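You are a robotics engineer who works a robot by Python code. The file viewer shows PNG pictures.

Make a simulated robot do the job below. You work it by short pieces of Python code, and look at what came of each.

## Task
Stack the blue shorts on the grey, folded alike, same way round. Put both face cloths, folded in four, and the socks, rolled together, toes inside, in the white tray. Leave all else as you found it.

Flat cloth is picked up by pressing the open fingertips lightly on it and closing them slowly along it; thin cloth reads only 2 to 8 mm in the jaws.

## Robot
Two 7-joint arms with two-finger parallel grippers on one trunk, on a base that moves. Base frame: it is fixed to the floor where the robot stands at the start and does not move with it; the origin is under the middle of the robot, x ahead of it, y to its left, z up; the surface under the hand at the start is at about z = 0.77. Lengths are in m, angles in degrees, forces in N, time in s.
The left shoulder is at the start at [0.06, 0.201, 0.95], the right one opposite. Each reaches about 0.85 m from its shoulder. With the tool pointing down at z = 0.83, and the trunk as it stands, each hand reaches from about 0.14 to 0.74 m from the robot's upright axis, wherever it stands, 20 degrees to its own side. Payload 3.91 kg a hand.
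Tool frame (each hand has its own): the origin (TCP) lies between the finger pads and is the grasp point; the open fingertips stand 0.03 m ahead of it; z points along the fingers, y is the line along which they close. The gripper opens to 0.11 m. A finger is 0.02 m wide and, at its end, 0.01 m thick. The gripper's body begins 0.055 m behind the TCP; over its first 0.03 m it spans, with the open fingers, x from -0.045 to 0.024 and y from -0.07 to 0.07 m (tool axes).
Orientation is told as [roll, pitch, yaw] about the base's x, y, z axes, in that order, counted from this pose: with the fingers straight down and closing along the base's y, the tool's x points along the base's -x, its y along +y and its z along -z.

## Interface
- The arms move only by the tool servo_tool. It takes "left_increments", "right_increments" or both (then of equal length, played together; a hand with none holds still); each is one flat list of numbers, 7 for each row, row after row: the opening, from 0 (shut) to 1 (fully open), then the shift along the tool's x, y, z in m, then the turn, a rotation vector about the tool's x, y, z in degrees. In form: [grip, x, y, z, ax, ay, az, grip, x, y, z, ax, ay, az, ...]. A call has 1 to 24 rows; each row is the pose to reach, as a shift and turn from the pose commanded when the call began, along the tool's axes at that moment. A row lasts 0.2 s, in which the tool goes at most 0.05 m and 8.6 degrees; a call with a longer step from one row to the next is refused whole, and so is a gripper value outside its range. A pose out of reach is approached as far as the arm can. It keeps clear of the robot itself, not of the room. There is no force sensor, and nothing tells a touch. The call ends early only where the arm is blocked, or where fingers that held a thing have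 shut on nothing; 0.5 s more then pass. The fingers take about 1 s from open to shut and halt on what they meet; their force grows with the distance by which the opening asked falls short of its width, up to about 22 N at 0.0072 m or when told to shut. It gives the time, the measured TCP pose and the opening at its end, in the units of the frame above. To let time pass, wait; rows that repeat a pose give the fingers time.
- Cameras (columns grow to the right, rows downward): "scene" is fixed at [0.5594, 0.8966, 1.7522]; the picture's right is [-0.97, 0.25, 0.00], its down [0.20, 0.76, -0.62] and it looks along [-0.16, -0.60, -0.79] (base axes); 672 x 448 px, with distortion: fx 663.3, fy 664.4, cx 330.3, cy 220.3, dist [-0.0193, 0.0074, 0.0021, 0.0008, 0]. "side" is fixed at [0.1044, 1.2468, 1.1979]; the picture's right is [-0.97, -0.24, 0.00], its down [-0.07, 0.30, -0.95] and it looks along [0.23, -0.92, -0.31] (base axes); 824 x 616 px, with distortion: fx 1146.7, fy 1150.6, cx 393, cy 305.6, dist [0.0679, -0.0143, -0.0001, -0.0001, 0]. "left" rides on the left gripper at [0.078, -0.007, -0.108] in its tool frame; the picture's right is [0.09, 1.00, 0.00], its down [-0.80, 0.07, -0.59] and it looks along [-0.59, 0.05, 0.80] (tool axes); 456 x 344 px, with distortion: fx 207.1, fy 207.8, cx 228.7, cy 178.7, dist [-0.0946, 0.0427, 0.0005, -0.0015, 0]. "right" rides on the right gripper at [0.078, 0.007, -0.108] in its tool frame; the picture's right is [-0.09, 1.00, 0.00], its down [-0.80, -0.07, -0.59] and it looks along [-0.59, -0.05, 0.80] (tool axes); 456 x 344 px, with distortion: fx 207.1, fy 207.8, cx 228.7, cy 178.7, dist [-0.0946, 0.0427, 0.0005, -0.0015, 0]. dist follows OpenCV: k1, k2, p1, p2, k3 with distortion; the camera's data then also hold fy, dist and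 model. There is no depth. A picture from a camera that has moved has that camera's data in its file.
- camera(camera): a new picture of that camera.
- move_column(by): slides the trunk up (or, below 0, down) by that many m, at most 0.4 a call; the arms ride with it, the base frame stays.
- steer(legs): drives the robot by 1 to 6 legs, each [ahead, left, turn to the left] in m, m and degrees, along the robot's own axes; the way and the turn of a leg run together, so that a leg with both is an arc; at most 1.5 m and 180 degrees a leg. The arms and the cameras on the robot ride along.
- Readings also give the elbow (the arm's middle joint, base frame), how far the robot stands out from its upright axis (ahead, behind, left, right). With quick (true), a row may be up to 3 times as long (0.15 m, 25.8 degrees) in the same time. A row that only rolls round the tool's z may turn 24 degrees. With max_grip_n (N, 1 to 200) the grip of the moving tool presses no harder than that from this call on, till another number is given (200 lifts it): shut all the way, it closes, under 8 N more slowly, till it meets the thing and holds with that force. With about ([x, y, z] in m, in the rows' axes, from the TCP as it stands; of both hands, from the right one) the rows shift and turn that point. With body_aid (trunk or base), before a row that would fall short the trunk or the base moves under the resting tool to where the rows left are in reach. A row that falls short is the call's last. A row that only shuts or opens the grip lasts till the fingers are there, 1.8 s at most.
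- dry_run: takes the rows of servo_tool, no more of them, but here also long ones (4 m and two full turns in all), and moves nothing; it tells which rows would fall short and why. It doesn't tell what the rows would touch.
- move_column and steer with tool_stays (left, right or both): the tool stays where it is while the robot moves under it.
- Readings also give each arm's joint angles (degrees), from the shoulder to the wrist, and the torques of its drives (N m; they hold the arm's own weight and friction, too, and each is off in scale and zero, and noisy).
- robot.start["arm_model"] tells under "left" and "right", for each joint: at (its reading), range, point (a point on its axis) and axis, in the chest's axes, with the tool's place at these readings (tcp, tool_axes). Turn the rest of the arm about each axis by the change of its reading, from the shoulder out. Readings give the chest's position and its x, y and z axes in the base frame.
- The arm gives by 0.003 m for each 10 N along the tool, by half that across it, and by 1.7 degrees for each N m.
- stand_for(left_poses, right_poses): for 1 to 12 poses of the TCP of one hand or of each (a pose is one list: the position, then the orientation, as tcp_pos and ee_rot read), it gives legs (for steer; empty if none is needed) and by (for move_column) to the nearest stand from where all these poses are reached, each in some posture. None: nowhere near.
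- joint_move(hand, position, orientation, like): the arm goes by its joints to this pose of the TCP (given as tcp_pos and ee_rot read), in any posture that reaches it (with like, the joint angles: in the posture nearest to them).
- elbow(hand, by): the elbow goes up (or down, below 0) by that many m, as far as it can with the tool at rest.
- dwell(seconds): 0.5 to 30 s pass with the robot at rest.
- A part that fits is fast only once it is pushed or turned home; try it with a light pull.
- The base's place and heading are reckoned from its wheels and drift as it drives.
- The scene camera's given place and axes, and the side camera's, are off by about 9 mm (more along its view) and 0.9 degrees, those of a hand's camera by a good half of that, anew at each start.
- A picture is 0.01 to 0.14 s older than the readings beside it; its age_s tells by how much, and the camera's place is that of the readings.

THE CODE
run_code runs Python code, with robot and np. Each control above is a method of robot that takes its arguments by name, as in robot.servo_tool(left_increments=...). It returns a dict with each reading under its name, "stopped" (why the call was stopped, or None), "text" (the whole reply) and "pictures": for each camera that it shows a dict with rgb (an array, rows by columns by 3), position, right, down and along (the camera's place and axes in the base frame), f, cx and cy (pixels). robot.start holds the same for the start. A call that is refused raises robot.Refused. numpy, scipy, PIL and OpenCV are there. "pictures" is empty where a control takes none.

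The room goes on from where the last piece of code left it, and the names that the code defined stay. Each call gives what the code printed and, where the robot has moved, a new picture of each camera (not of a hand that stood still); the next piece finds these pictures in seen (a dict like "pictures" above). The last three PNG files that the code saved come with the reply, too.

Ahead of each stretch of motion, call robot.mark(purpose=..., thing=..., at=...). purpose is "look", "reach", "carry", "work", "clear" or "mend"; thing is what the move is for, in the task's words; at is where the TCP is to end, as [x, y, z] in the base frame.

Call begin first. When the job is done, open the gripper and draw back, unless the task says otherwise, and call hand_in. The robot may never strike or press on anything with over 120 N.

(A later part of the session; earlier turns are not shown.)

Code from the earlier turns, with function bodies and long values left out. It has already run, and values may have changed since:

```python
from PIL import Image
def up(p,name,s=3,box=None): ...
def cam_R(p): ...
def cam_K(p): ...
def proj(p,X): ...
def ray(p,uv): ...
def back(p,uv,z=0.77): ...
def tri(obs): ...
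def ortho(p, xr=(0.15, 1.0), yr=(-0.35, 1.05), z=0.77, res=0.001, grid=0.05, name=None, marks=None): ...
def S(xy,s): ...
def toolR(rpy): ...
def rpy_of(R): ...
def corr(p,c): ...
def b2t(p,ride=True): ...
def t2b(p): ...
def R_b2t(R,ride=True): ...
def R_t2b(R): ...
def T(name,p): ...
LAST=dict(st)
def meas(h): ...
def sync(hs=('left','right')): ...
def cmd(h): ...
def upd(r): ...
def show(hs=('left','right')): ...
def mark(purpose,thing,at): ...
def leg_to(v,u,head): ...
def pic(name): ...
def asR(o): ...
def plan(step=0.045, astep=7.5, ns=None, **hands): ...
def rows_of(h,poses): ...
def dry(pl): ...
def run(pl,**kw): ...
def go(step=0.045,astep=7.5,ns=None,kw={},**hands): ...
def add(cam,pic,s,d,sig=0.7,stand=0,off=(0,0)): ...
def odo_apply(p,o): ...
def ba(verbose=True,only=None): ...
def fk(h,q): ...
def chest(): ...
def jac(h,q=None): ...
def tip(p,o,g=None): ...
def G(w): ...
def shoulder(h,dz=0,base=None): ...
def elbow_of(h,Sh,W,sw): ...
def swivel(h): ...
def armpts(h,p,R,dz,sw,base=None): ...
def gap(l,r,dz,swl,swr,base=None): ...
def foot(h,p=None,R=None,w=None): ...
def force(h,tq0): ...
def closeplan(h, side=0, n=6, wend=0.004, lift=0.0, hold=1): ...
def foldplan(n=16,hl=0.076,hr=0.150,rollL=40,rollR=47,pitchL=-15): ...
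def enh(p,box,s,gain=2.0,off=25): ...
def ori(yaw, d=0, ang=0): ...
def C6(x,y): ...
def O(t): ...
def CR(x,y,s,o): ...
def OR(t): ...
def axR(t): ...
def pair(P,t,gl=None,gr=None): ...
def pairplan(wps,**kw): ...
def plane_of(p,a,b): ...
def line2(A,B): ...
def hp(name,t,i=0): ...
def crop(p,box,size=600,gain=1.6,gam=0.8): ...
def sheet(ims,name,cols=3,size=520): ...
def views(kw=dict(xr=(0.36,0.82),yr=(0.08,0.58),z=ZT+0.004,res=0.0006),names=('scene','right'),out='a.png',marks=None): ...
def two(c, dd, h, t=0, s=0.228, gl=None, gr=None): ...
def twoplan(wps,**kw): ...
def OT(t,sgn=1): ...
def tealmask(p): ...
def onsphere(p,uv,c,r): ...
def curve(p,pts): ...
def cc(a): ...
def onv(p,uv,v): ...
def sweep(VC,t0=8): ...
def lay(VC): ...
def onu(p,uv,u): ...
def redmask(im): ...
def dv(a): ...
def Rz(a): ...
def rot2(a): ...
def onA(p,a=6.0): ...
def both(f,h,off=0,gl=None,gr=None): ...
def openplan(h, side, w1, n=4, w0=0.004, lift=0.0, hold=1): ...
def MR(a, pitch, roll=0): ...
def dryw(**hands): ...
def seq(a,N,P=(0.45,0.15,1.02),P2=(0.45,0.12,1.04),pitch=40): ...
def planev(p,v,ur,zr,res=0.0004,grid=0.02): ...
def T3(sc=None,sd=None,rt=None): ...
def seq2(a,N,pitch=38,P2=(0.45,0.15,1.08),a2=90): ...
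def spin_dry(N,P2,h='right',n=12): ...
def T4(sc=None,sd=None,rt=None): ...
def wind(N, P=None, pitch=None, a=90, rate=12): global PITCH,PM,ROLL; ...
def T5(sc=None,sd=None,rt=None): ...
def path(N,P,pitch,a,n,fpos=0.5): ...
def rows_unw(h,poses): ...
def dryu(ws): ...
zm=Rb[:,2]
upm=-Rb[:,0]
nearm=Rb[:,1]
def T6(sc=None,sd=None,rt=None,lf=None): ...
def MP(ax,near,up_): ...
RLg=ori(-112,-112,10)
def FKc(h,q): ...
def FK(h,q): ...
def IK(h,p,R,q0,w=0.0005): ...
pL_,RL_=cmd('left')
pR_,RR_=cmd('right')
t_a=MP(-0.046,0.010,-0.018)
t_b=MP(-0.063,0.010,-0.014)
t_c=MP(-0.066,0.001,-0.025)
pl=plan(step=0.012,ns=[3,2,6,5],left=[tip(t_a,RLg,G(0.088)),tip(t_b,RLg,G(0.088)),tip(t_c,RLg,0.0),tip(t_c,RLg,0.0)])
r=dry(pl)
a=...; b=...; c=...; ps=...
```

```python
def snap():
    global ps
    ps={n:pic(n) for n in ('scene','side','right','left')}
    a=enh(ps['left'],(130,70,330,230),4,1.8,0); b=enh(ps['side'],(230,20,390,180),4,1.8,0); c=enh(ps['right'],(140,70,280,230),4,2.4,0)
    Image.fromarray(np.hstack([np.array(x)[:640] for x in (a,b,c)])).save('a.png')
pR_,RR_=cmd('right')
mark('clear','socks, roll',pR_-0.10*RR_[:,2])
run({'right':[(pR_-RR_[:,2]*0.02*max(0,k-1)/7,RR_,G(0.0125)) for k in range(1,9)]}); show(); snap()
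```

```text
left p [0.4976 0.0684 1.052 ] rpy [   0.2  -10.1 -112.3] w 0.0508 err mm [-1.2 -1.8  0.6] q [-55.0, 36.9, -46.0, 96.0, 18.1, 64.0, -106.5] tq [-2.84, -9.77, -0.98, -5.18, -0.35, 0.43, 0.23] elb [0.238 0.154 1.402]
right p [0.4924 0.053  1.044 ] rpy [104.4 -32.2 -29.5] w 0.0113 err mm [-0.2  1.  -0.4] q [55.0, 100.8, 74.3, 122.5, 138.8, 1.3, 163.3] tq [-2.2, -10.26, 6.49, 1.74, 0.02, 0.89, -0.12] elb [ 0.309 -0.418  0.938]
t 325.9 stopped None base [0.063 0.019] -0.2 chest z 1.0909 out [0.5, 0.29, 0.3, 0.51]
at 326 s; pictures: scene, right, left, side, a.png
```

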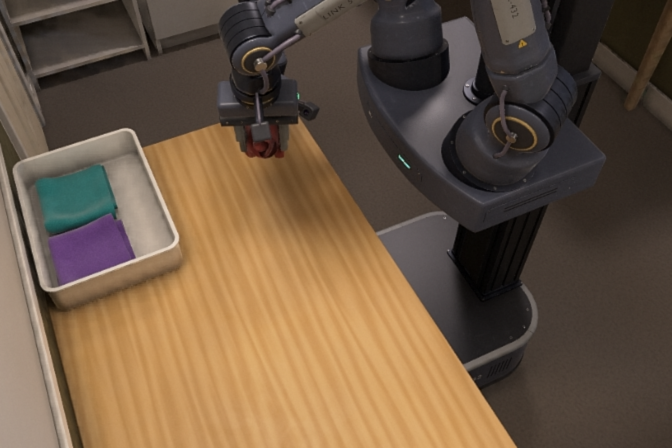

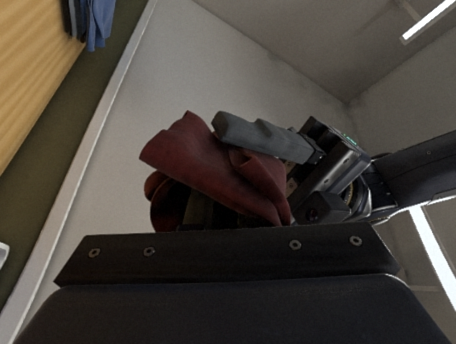

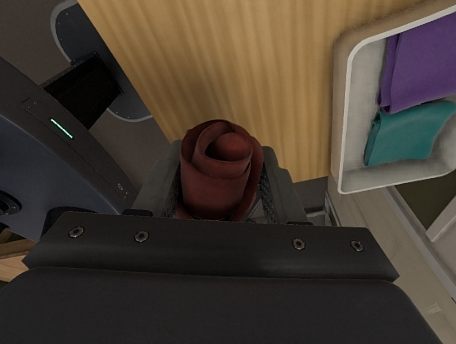

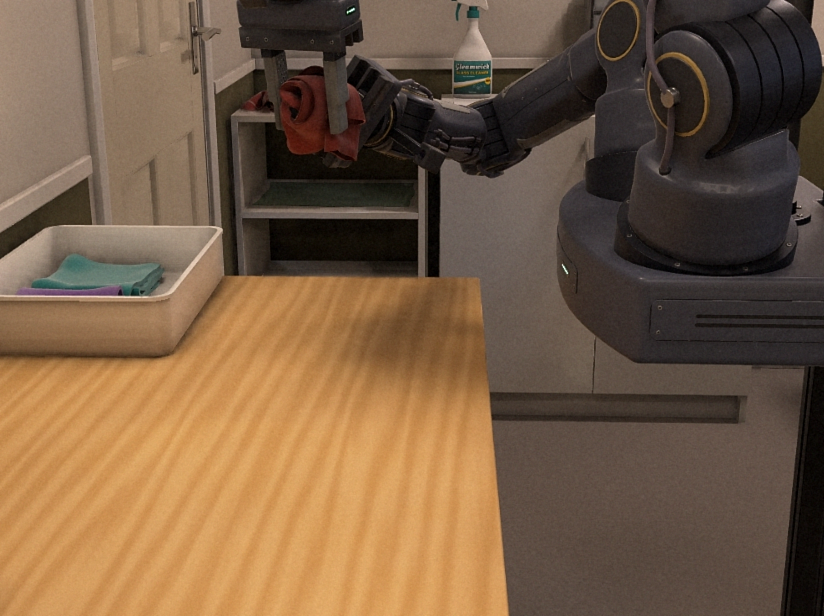

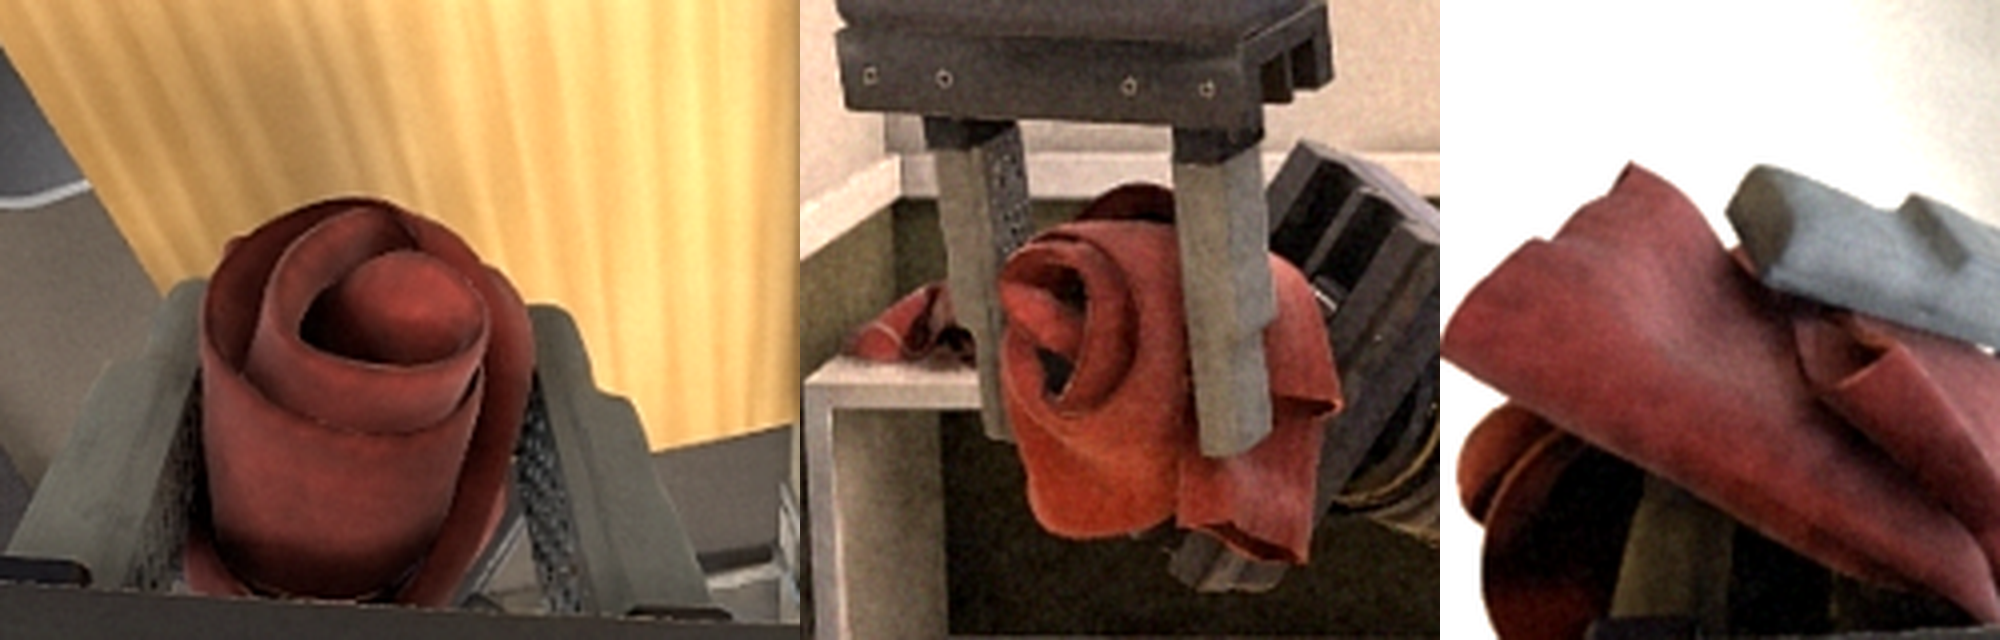

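```python
PM=cmd('right')[0]+0.03*cmd('right')[1][:,2]
def RLt(t):
    z=-(np.cos(np.radians(t))*upm+np.sin(np.radians(t))*nearm); y=-(np.cos(np.radians(t))*nearm-np.sin(np.radians(t))*upm)
    return np.stack([np.cross(y,z),y,z],1)
R30=RLt(30); print(R30[:,0]@zm)
t_now=cmd('left')[0]+0.03*cmd('left')[1][:,2]
t_e=MP(0.004,0,0)+0.023*R30[:,2]
pl=plan(step=0.015,astep=7,ns=[3,0],left=[tip(t_now+nearm*0.004,RLg,G(0.078)),tip(t_e,R30,G(0.07))])
r=dry(pl)
if 'every row' in r['text']:
    mark('mend','socks, roll',t_e-0.03*R30[:,2])
    run(pl); show(); snap()
```

```text
1.0000000000000002
DRY n=9: every row is in reach
left p [0.5005 0.0821 1.0581] rpy [  29.8   12.2 -112.3] w 0.0692 err mm [-0.7 -0.9  0.7] q [-83.0, 34.2, -64.4, 119.0, 1.4, 22.3, -93.0] tq [-1.89, -5.96, -0.93, -6.64, 0.01, -0.37, 0.15] elb [0.145 0.137 1.419]
right p [0.493  0.0516 1.044 ] rpy [104.4 -32.3 -29.7] w 0.0122 err mm [ 0.5 -0.4 -0.4] q [55.2, 100.8, 74.4, 122.4, 138.7, 1.1, 163.3] tq [-3.69, -9.61, 6.35, 3.42, 0.0, 0.46, -0.06] elb [ 0.309 -0.419  0.938]
t 328.6 stopped None base [0.063 0.019] -0.2 chest z 1.091 out [0.49, 0.29, 0.29, 0.51]
at 329 s; pictures: scene, left, side, a.png
```

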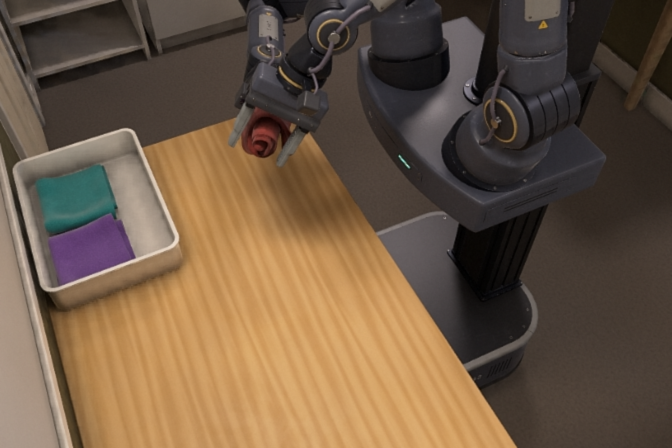

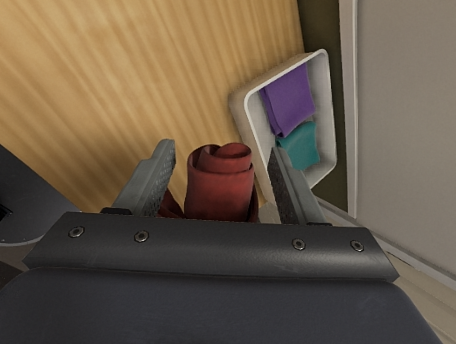

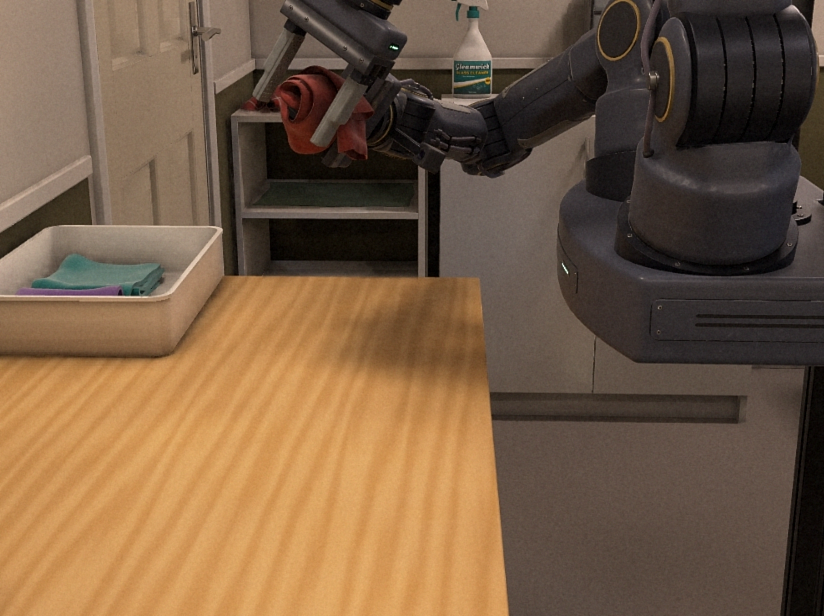

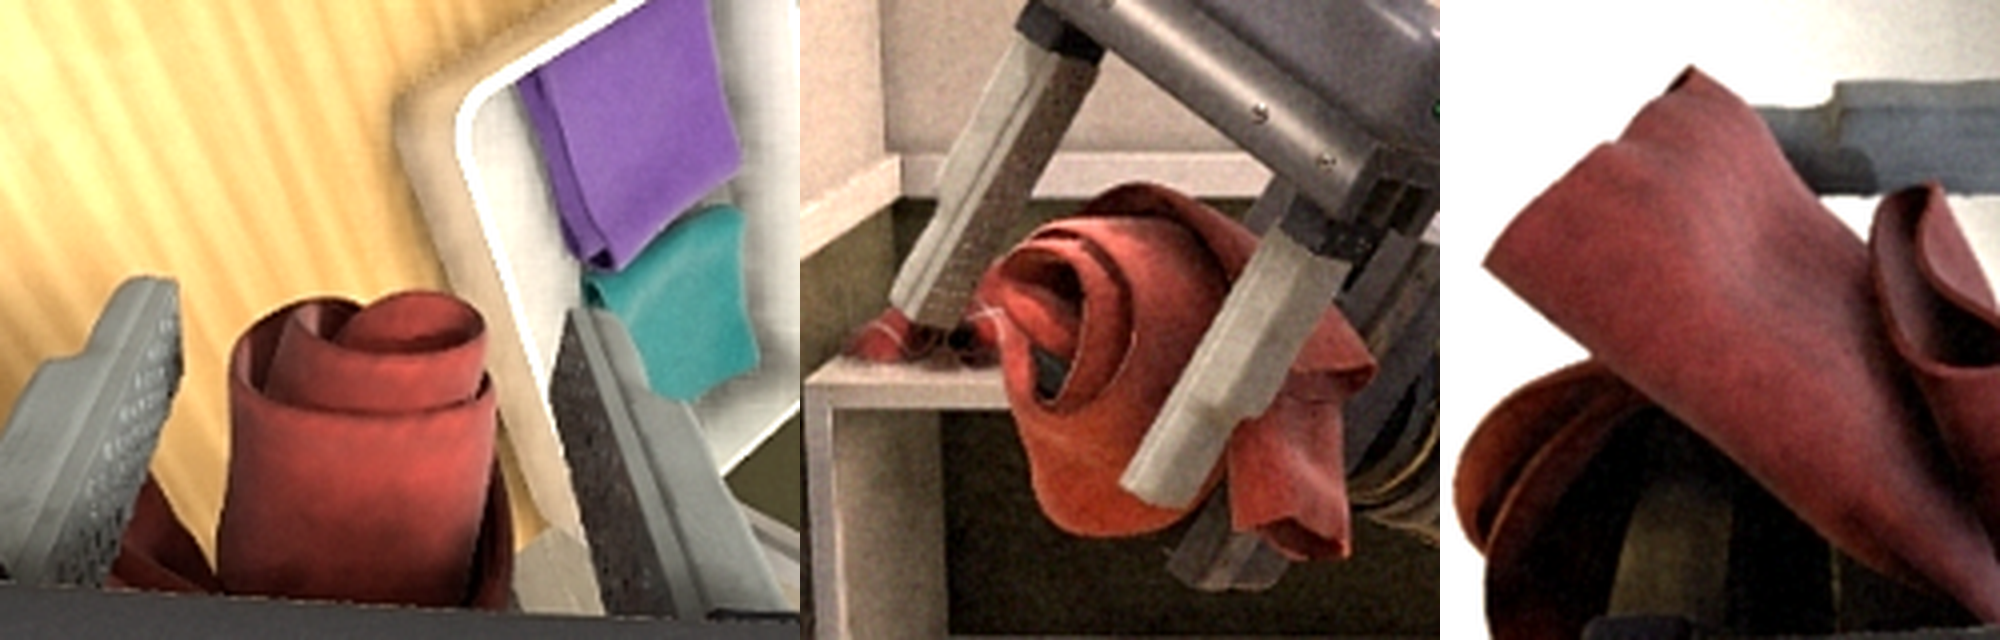

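```python
a=enh(ps['left'],(170,125,280,225),8,2.0,0); b=enh(ps['side'],(265,58,345,138),10,2.0,0); c=enh(ps['scene'],(240,115,290,165),6,2.0,0)
sh=Image.new('RGB',(1990,800)); sh.paste(a,(0,0)); sh.paste(b,(880,0)); sh.paste(c,(1685,0))
from PIL import ImageDraw
d_=ImageDraw.Draw(sh)
for ax,col in ((0.0,(0,255,0)),(0.01,(255,255,0)),(0.02,(0,255,255))):
    ring=np.array([MP(ax,0,0)+0.019*(np.cos(t)*R30[:,1]+np.sin(t)*R30[:,2]) for t in np.radians(np.arange(0,360,15))])
    for nm,s_,o_,x0 in (('left',8,(170,125),0),('side',10,(265,58),880)):
        for uv in proj(ps[nm],ring):
            x=(uv[0]-o_[0]+.5)*s_+x0; y=(uv[1]-o_[1]+.5)*s_; d_.ellipse([x-2,y-2,x+2,y+2],fill=col)
sh.save('a.png')
```

```text
at 329 s; pictures: a.png
```

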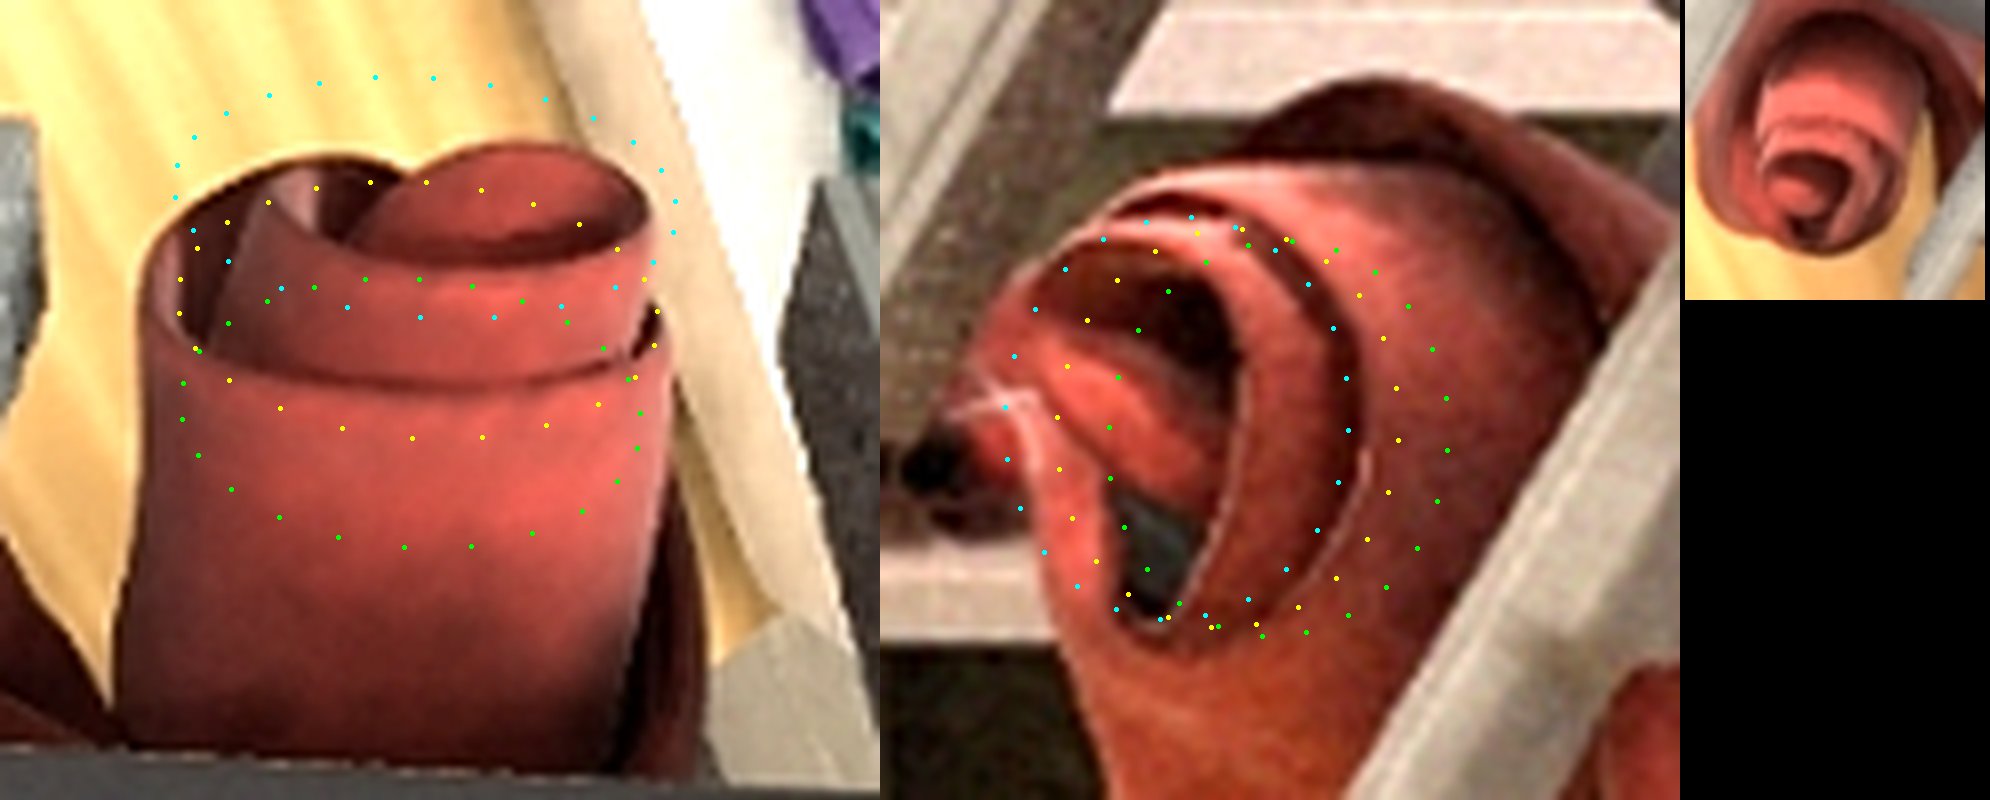

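```python
pL_,RL_=cmd('left'); pR_,RR_=cmd('right')
mark('reach','socks, roll',pL_)
run({'left':[(pL_,RL_,0.0)]*9},max_grip_n=6); show()
if LAST['left_width']>0.036: run({'left':[(pL_,RL_,0.0)]*3}); show()
snap(); import shutil; shutil.copy('a.png','b.png')
mark('clear','socks, roll',pR_-0.09*RR_[:,2])
run({'right':[(pR_-RR_[:,2]*0.009*min(k,4)/4,RR_,G(0.0125)) for k in range(1,9)]}); show(); snap()
```

```text
left p [0.5005 0.0821 1.0581] rpy [  29.9   11.8 -112.2] w 0.0309 err mm [-0.7 -0.9  0.7] q [-82.7, 33.8, -64.1, 119.1, 1.3, 22.2, -92.9] tq [-2.31, -5.58, -0.93, -6.56, -0.02, -0.58, 0.25] elb [0.145 0.139 1.419]
right p [0.4931 0.0517 1.044 ] rpy [104.4 -32.3 -29.7] w 0.0123 err mm [ 0.6 -0.3 -0.4] q [55.2, 100.8, 74.4, 122.4, 138.7, 1.2, 163.2] tq [-3.81, -9.2, 6.09, 3.24, 0.02, 0.35, 0.03] elb [ 0.309 -0.419  0.938]
t 333.1 stopped None base [0.063 0.019] -0.2 chest z 1.091 out [0.48, 0.29, 0.29, 0.51]
left p [0.5002 0.0826 1.0577] rpy [  30.    11.8 -112.2] w 0.0265 err mm [-1.  -0.3  0.3] q [-82.7, 33.7, -64.1, 119.3, 1.2, 21.9, -92.9] tq [-2.6, -5.36, -0.49, -7.4, 0.16, -0.96, 0.26] elb [0.145 0.14  1.419]
right p [0.4899 0.0438 1.0417] rpy [104.5 -32.3 -29.8] w 0.0122 err mm [ 0.7 -0.1 -0.8] q [57.2, 101.3, 74.5, 123.1, 138.4, -0.2, 162.9] tq [-4.04, -8.31, 5.16, 3.49, 0.1, 0.04, -0.02] elb [ 0.299 -0.424  0.933]
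t 335.6 stopped None base [0.063 0.019] -0.2 chest z 1.091 out [0.48, 0.29, 0.29, 0.52]
at 336 s; pictures: scene, right, left, side, b.png, a.png
```

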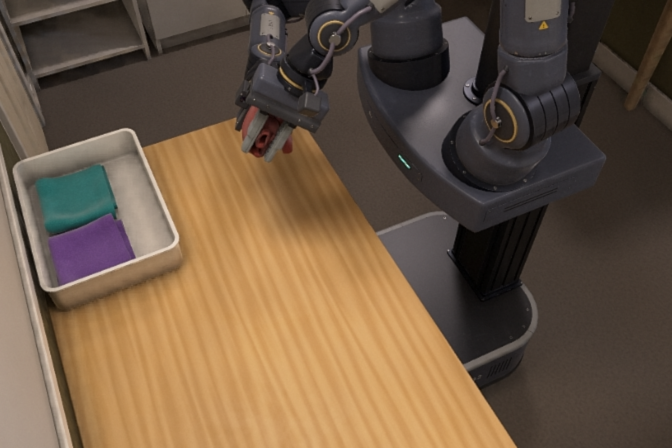

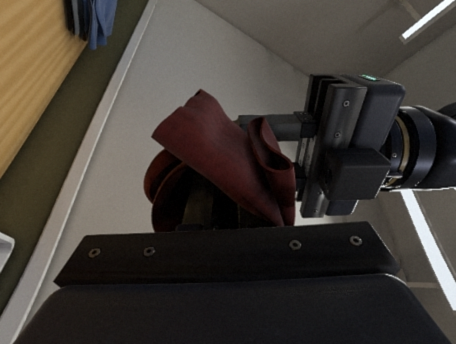

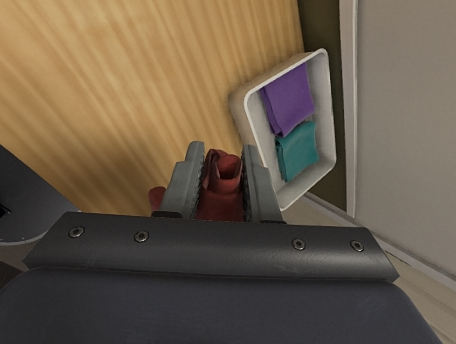

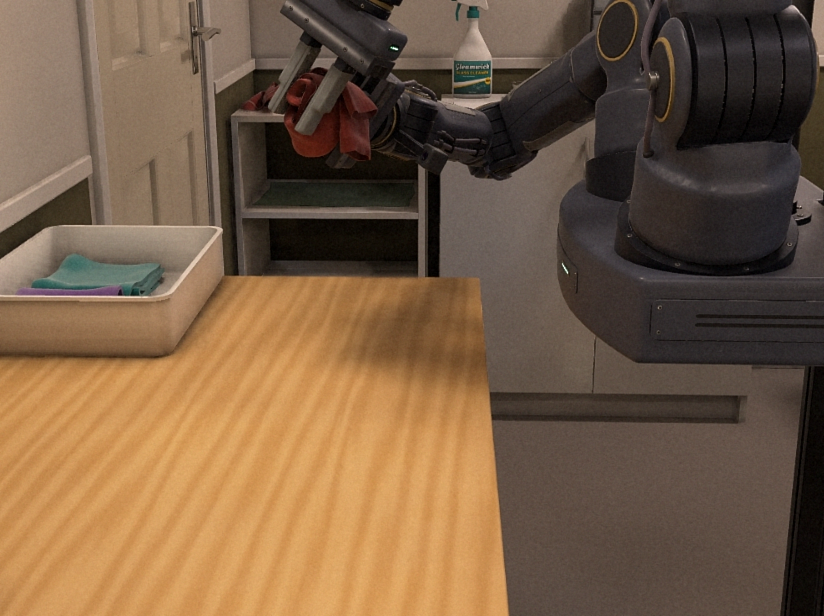

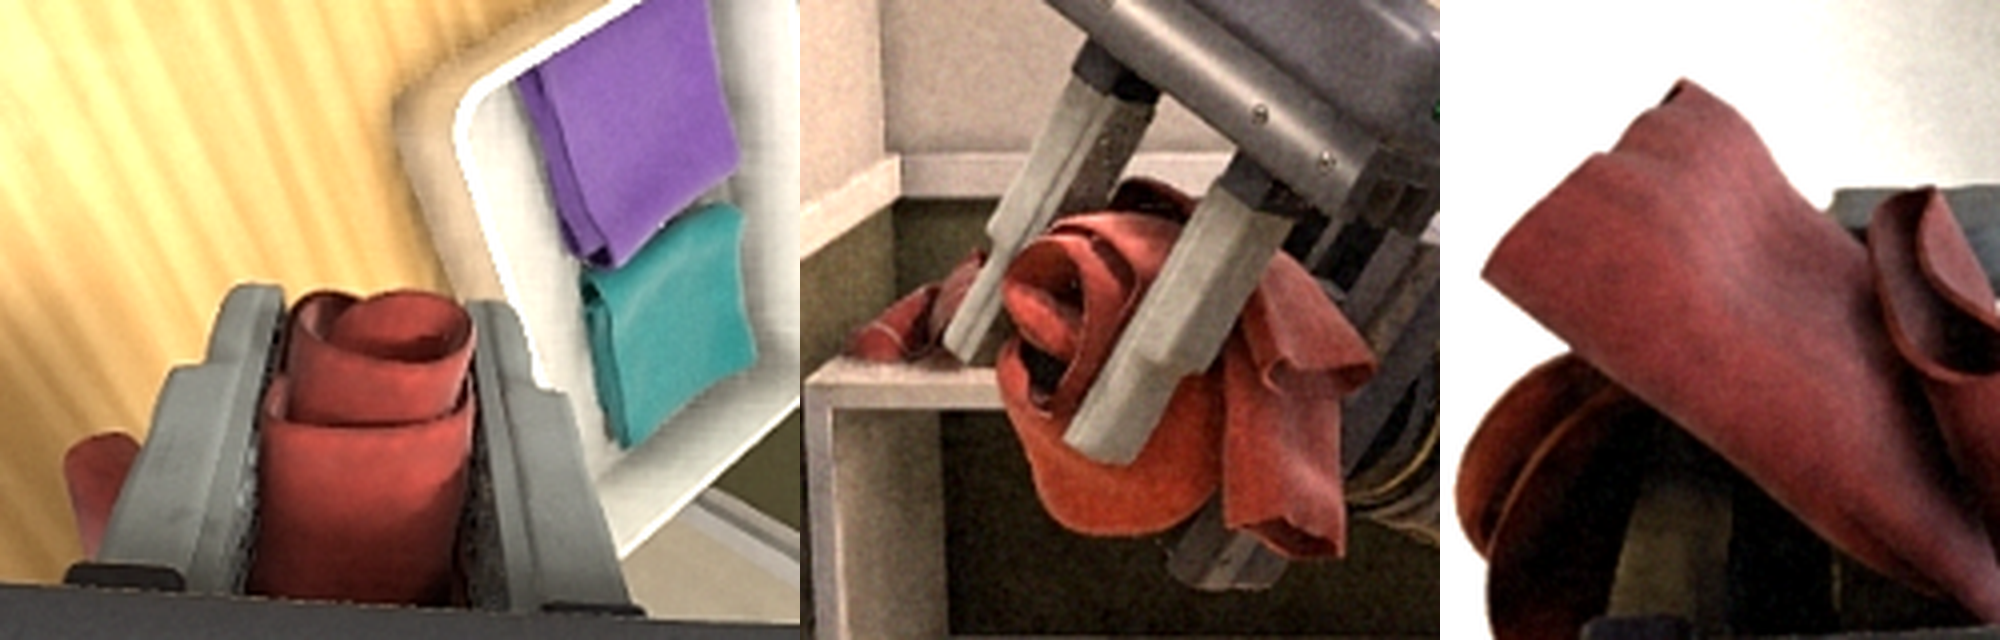

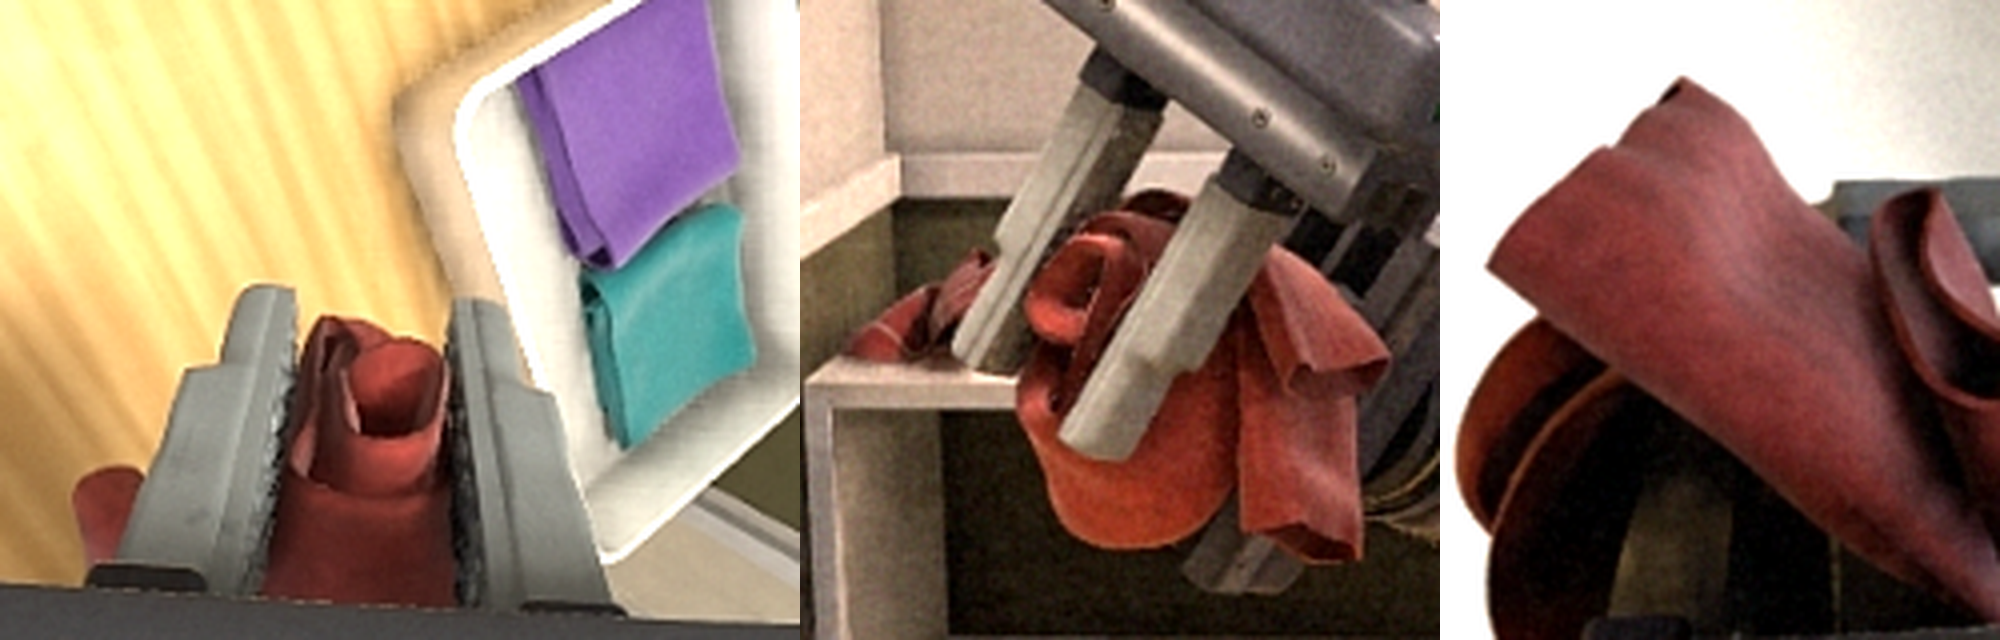

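```python
pR_,RR_=cmd('right')
run({'right':[(pR_-RR_[:,2]*0.0035*min(k,2)/2,RR_,G(0.0125)) for k in range(1,7)]}); show(); snap()
a=enh(ps['left'],(180,130,270,220),8,2.4,0); b=enh(ps['side'],(265,58,355,148),8,2.0,0); c=enh(ps['scene'],(235,110,295,170),9,2.0,0)
sh=Image.new('RGB',(1990,720)); sh.paste(a,(0,0)); sh.paste(b,(720,0)); sh.paste(c,(1440,0)); sh.save('b.png')
```

```text
left p [0.5005 0.0829 1.0582] rpy [  29.8   12.  -112.3] w 0.0163 err mm [-0.8 -0.1  0.8] q [-82.7, 33.8, -64.1, 119.0, 1.0, 22.3, -92.9] tq [-2.38, -5.69, -0.43, -6.81, 0.15, -0.57, 0.24] elb [0.145 0.139 1.419]
right p [0.4876 0.0406 1.0408] rpy [104.4 -32.3 -29.7] w 0.0122 err mm [-0.3 -0.  -1. ] q [58.0, 101.3, 74.4, 123.6, 138.4, -0.6, 162.9] tq [-4.66, -8.67, 5.93, 3.82, 0.13, 0.26, 0.04] elb [ 0.295 -0.426  0.932]
t 337.4 stopped None base [0.063 0.019] -0.2 chest z 1.091 out [0.47, 0.29, 0.29, 0.52]
at 338 s; pictures: scene, right, left, side, a.png, b.png
```

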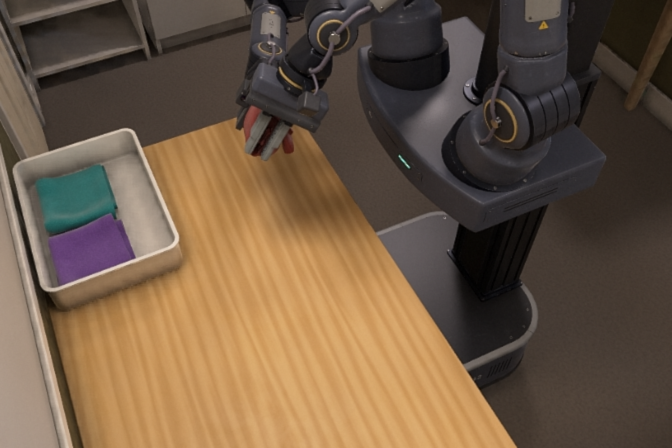

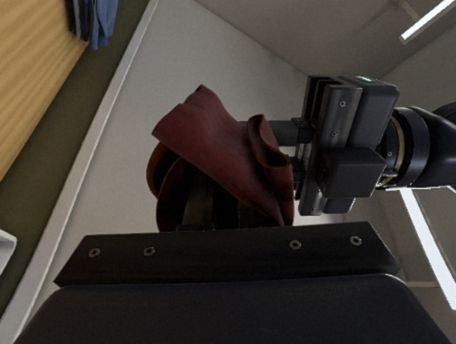

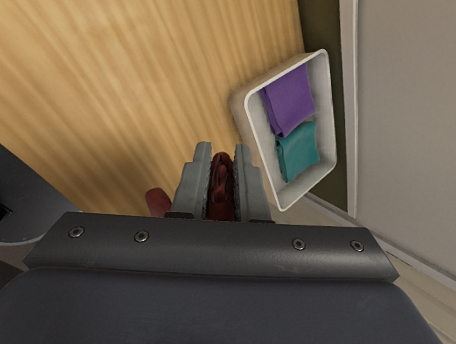

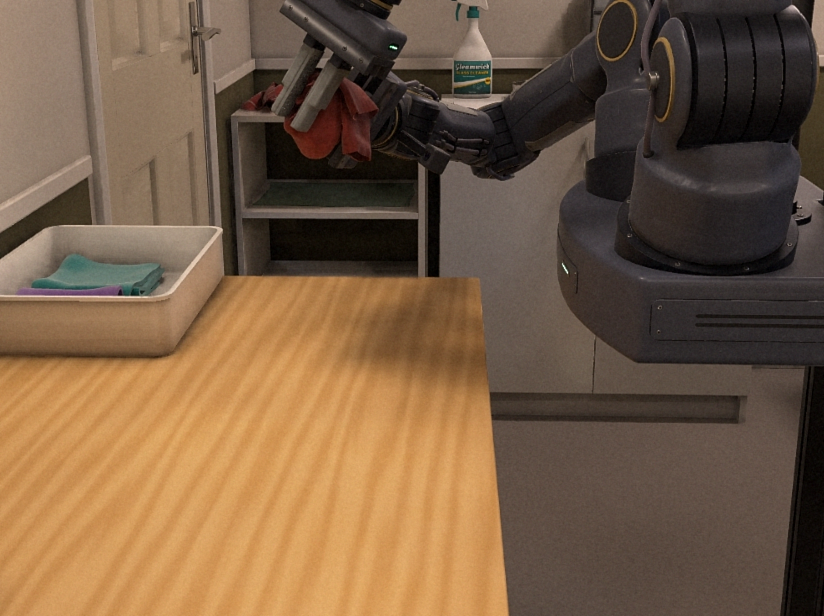

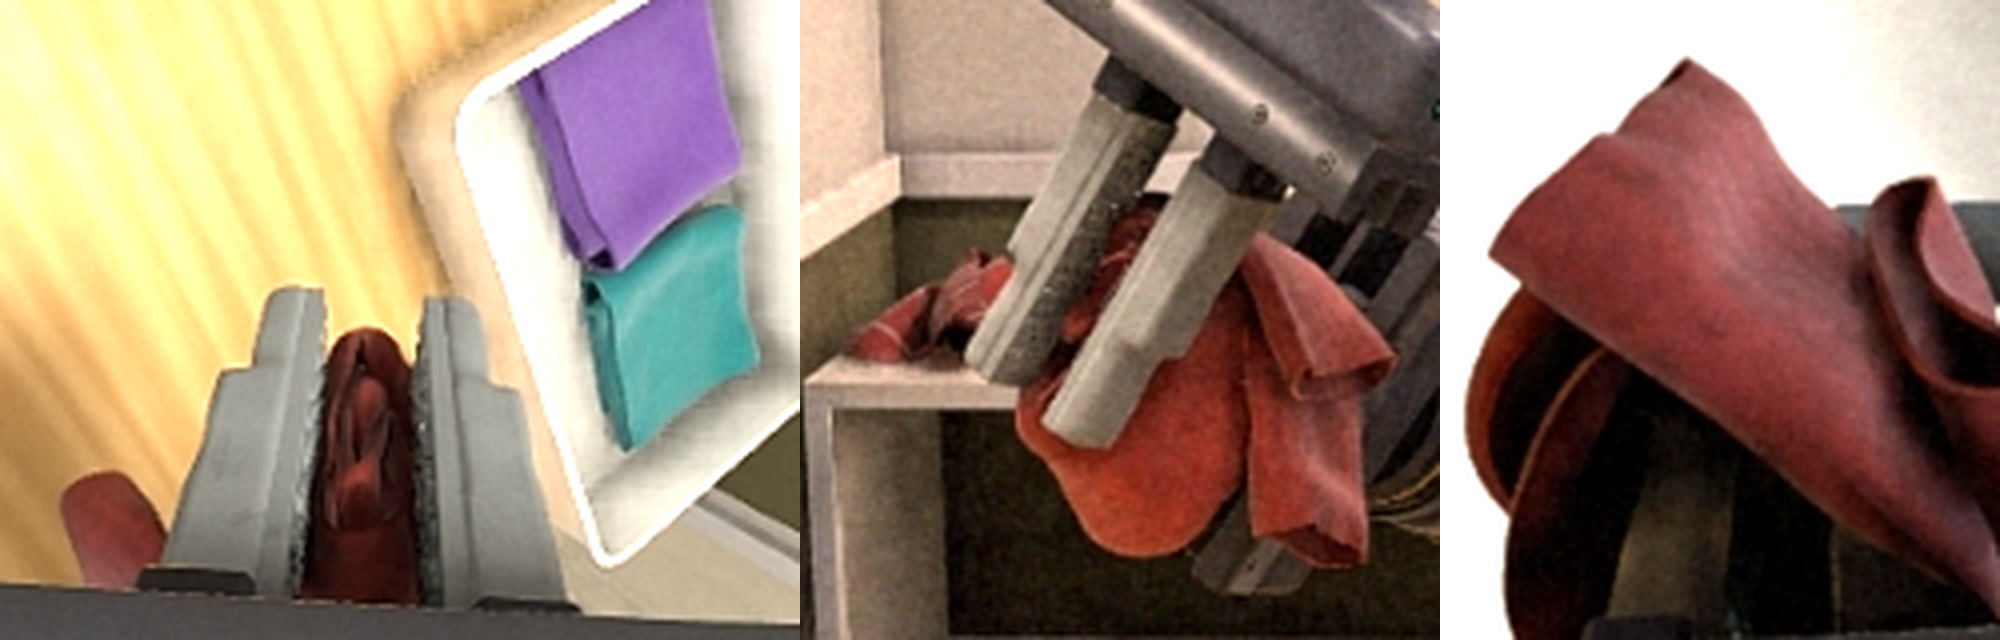

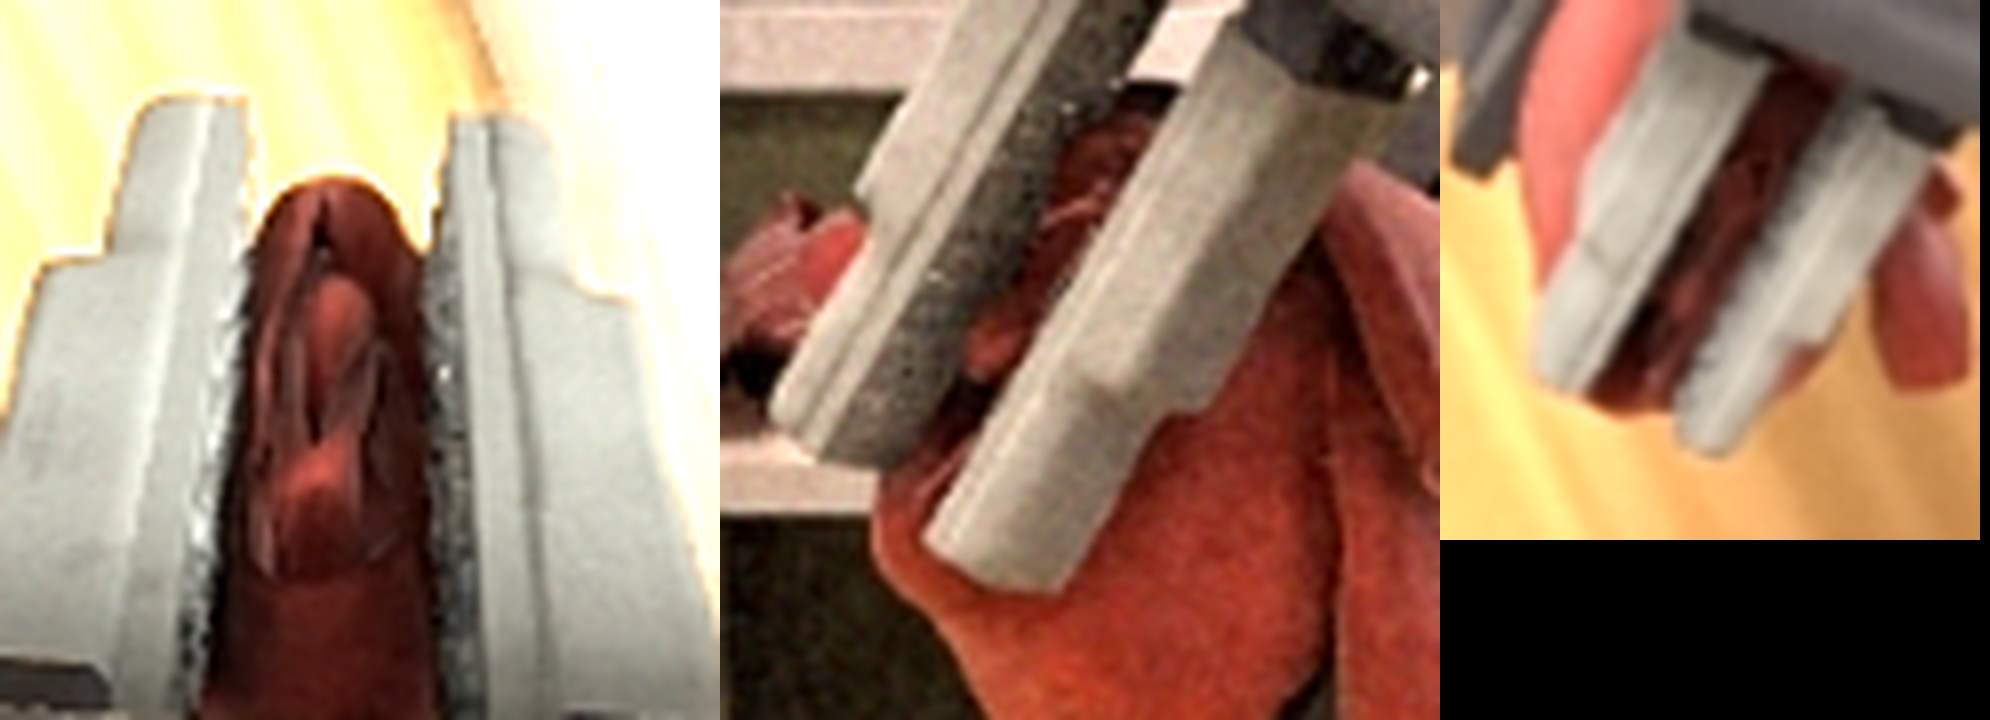

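```python
def snap2():
    a=enh(ps['left'],(180,130,270,220),8,2.4,0); b=enh(ps['side'],(265,58,385,178),6,2.0,0); c=enh(ps['scene'],(235,105,305,175),7,2.0,0)
    sh=Image.new('RGB',(1940,720)); sh.paste(a,(0,0)); sh.paste(b,(720,0)); sh.paste(c,(1440,0)); sh.save('b.png')
pL_,RL_=cmd('left'); pR_,RR_=cmd('right')
run({'left':[(pL_,RL_,0.0)]*4},max_grip_n=10); show()
if LAST['left_width']>0.003:
    run({'right':[(pR_-RR_[:,2]*0.015*k/6,RR_,G(0.0125)) for k in range(1,7)]}); show()
snap(); snap2()
```

```text
left p [0.5008 0.0834 1.0581] rpy [  30.    11.7 -112.1] w 0.0077 err mm [-0.5  0.5  0.7] q [-82.6, 33.6, -64.1, 119.2, 1.0, 21.9, -92.8] tq [-3.3, -5.43, 0.08, -6.66, 0.22, -0.64, 0.27] elb [0.145 0.141 1.419]
right p [0.4877 0.0407 1.0409] rpy [104.4 -32.3 -29.7] w 0.0122 err mm [-0.2  0.1 -0.9] q [58.0, 101.3, 74.4, 123.6, 138.4, -0.6, 162.9] tq [-4.27, -8.52, 5.91, 3.57, 0.08, 0.23, -0.03] elb [ 0.295 -0.426  0.932]
t 339.6 stopped None base [0.063 0.019] -0.2 chest z 1.091 out [0.47, 0.29, 0.29, 0.52]
left p [0.5006 0.0829 1.058 ] rpy [  30.1   11.7 -112.1] w 0.0073 err mm [-0.7 -0.1  0.6] q [-82.6, 33.6, -64.0, 119.2, 1.1, 21.8, -92.7] tq [-1.95, -5.29, -1.15, -6.31, 0.01, -0.41, 0.23] elb [0.145 0.14  1.419]
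right p [0.4829 0.0277 1.0378] rpy [104.4 -32.3 -29.7] w 0.0123 err mm [ 0.5  0.6 -0.9] q [61.2, 102.0, 74.8, 124.5, 138.2, -3.2, 162.4] tq [-3.36, -9.23, 5.85, 3.8, 0.14, 0.52, -0.04] elb [ 0.278 -0.433  0.926]
t 341.3 stopped None base [0.063 0.019] -0.2 chest z 1.091 out [0.47, 0.29, 0.29, 0.53]
at 341 s; pictures: scene, right, left, side, a.png, b.png
```

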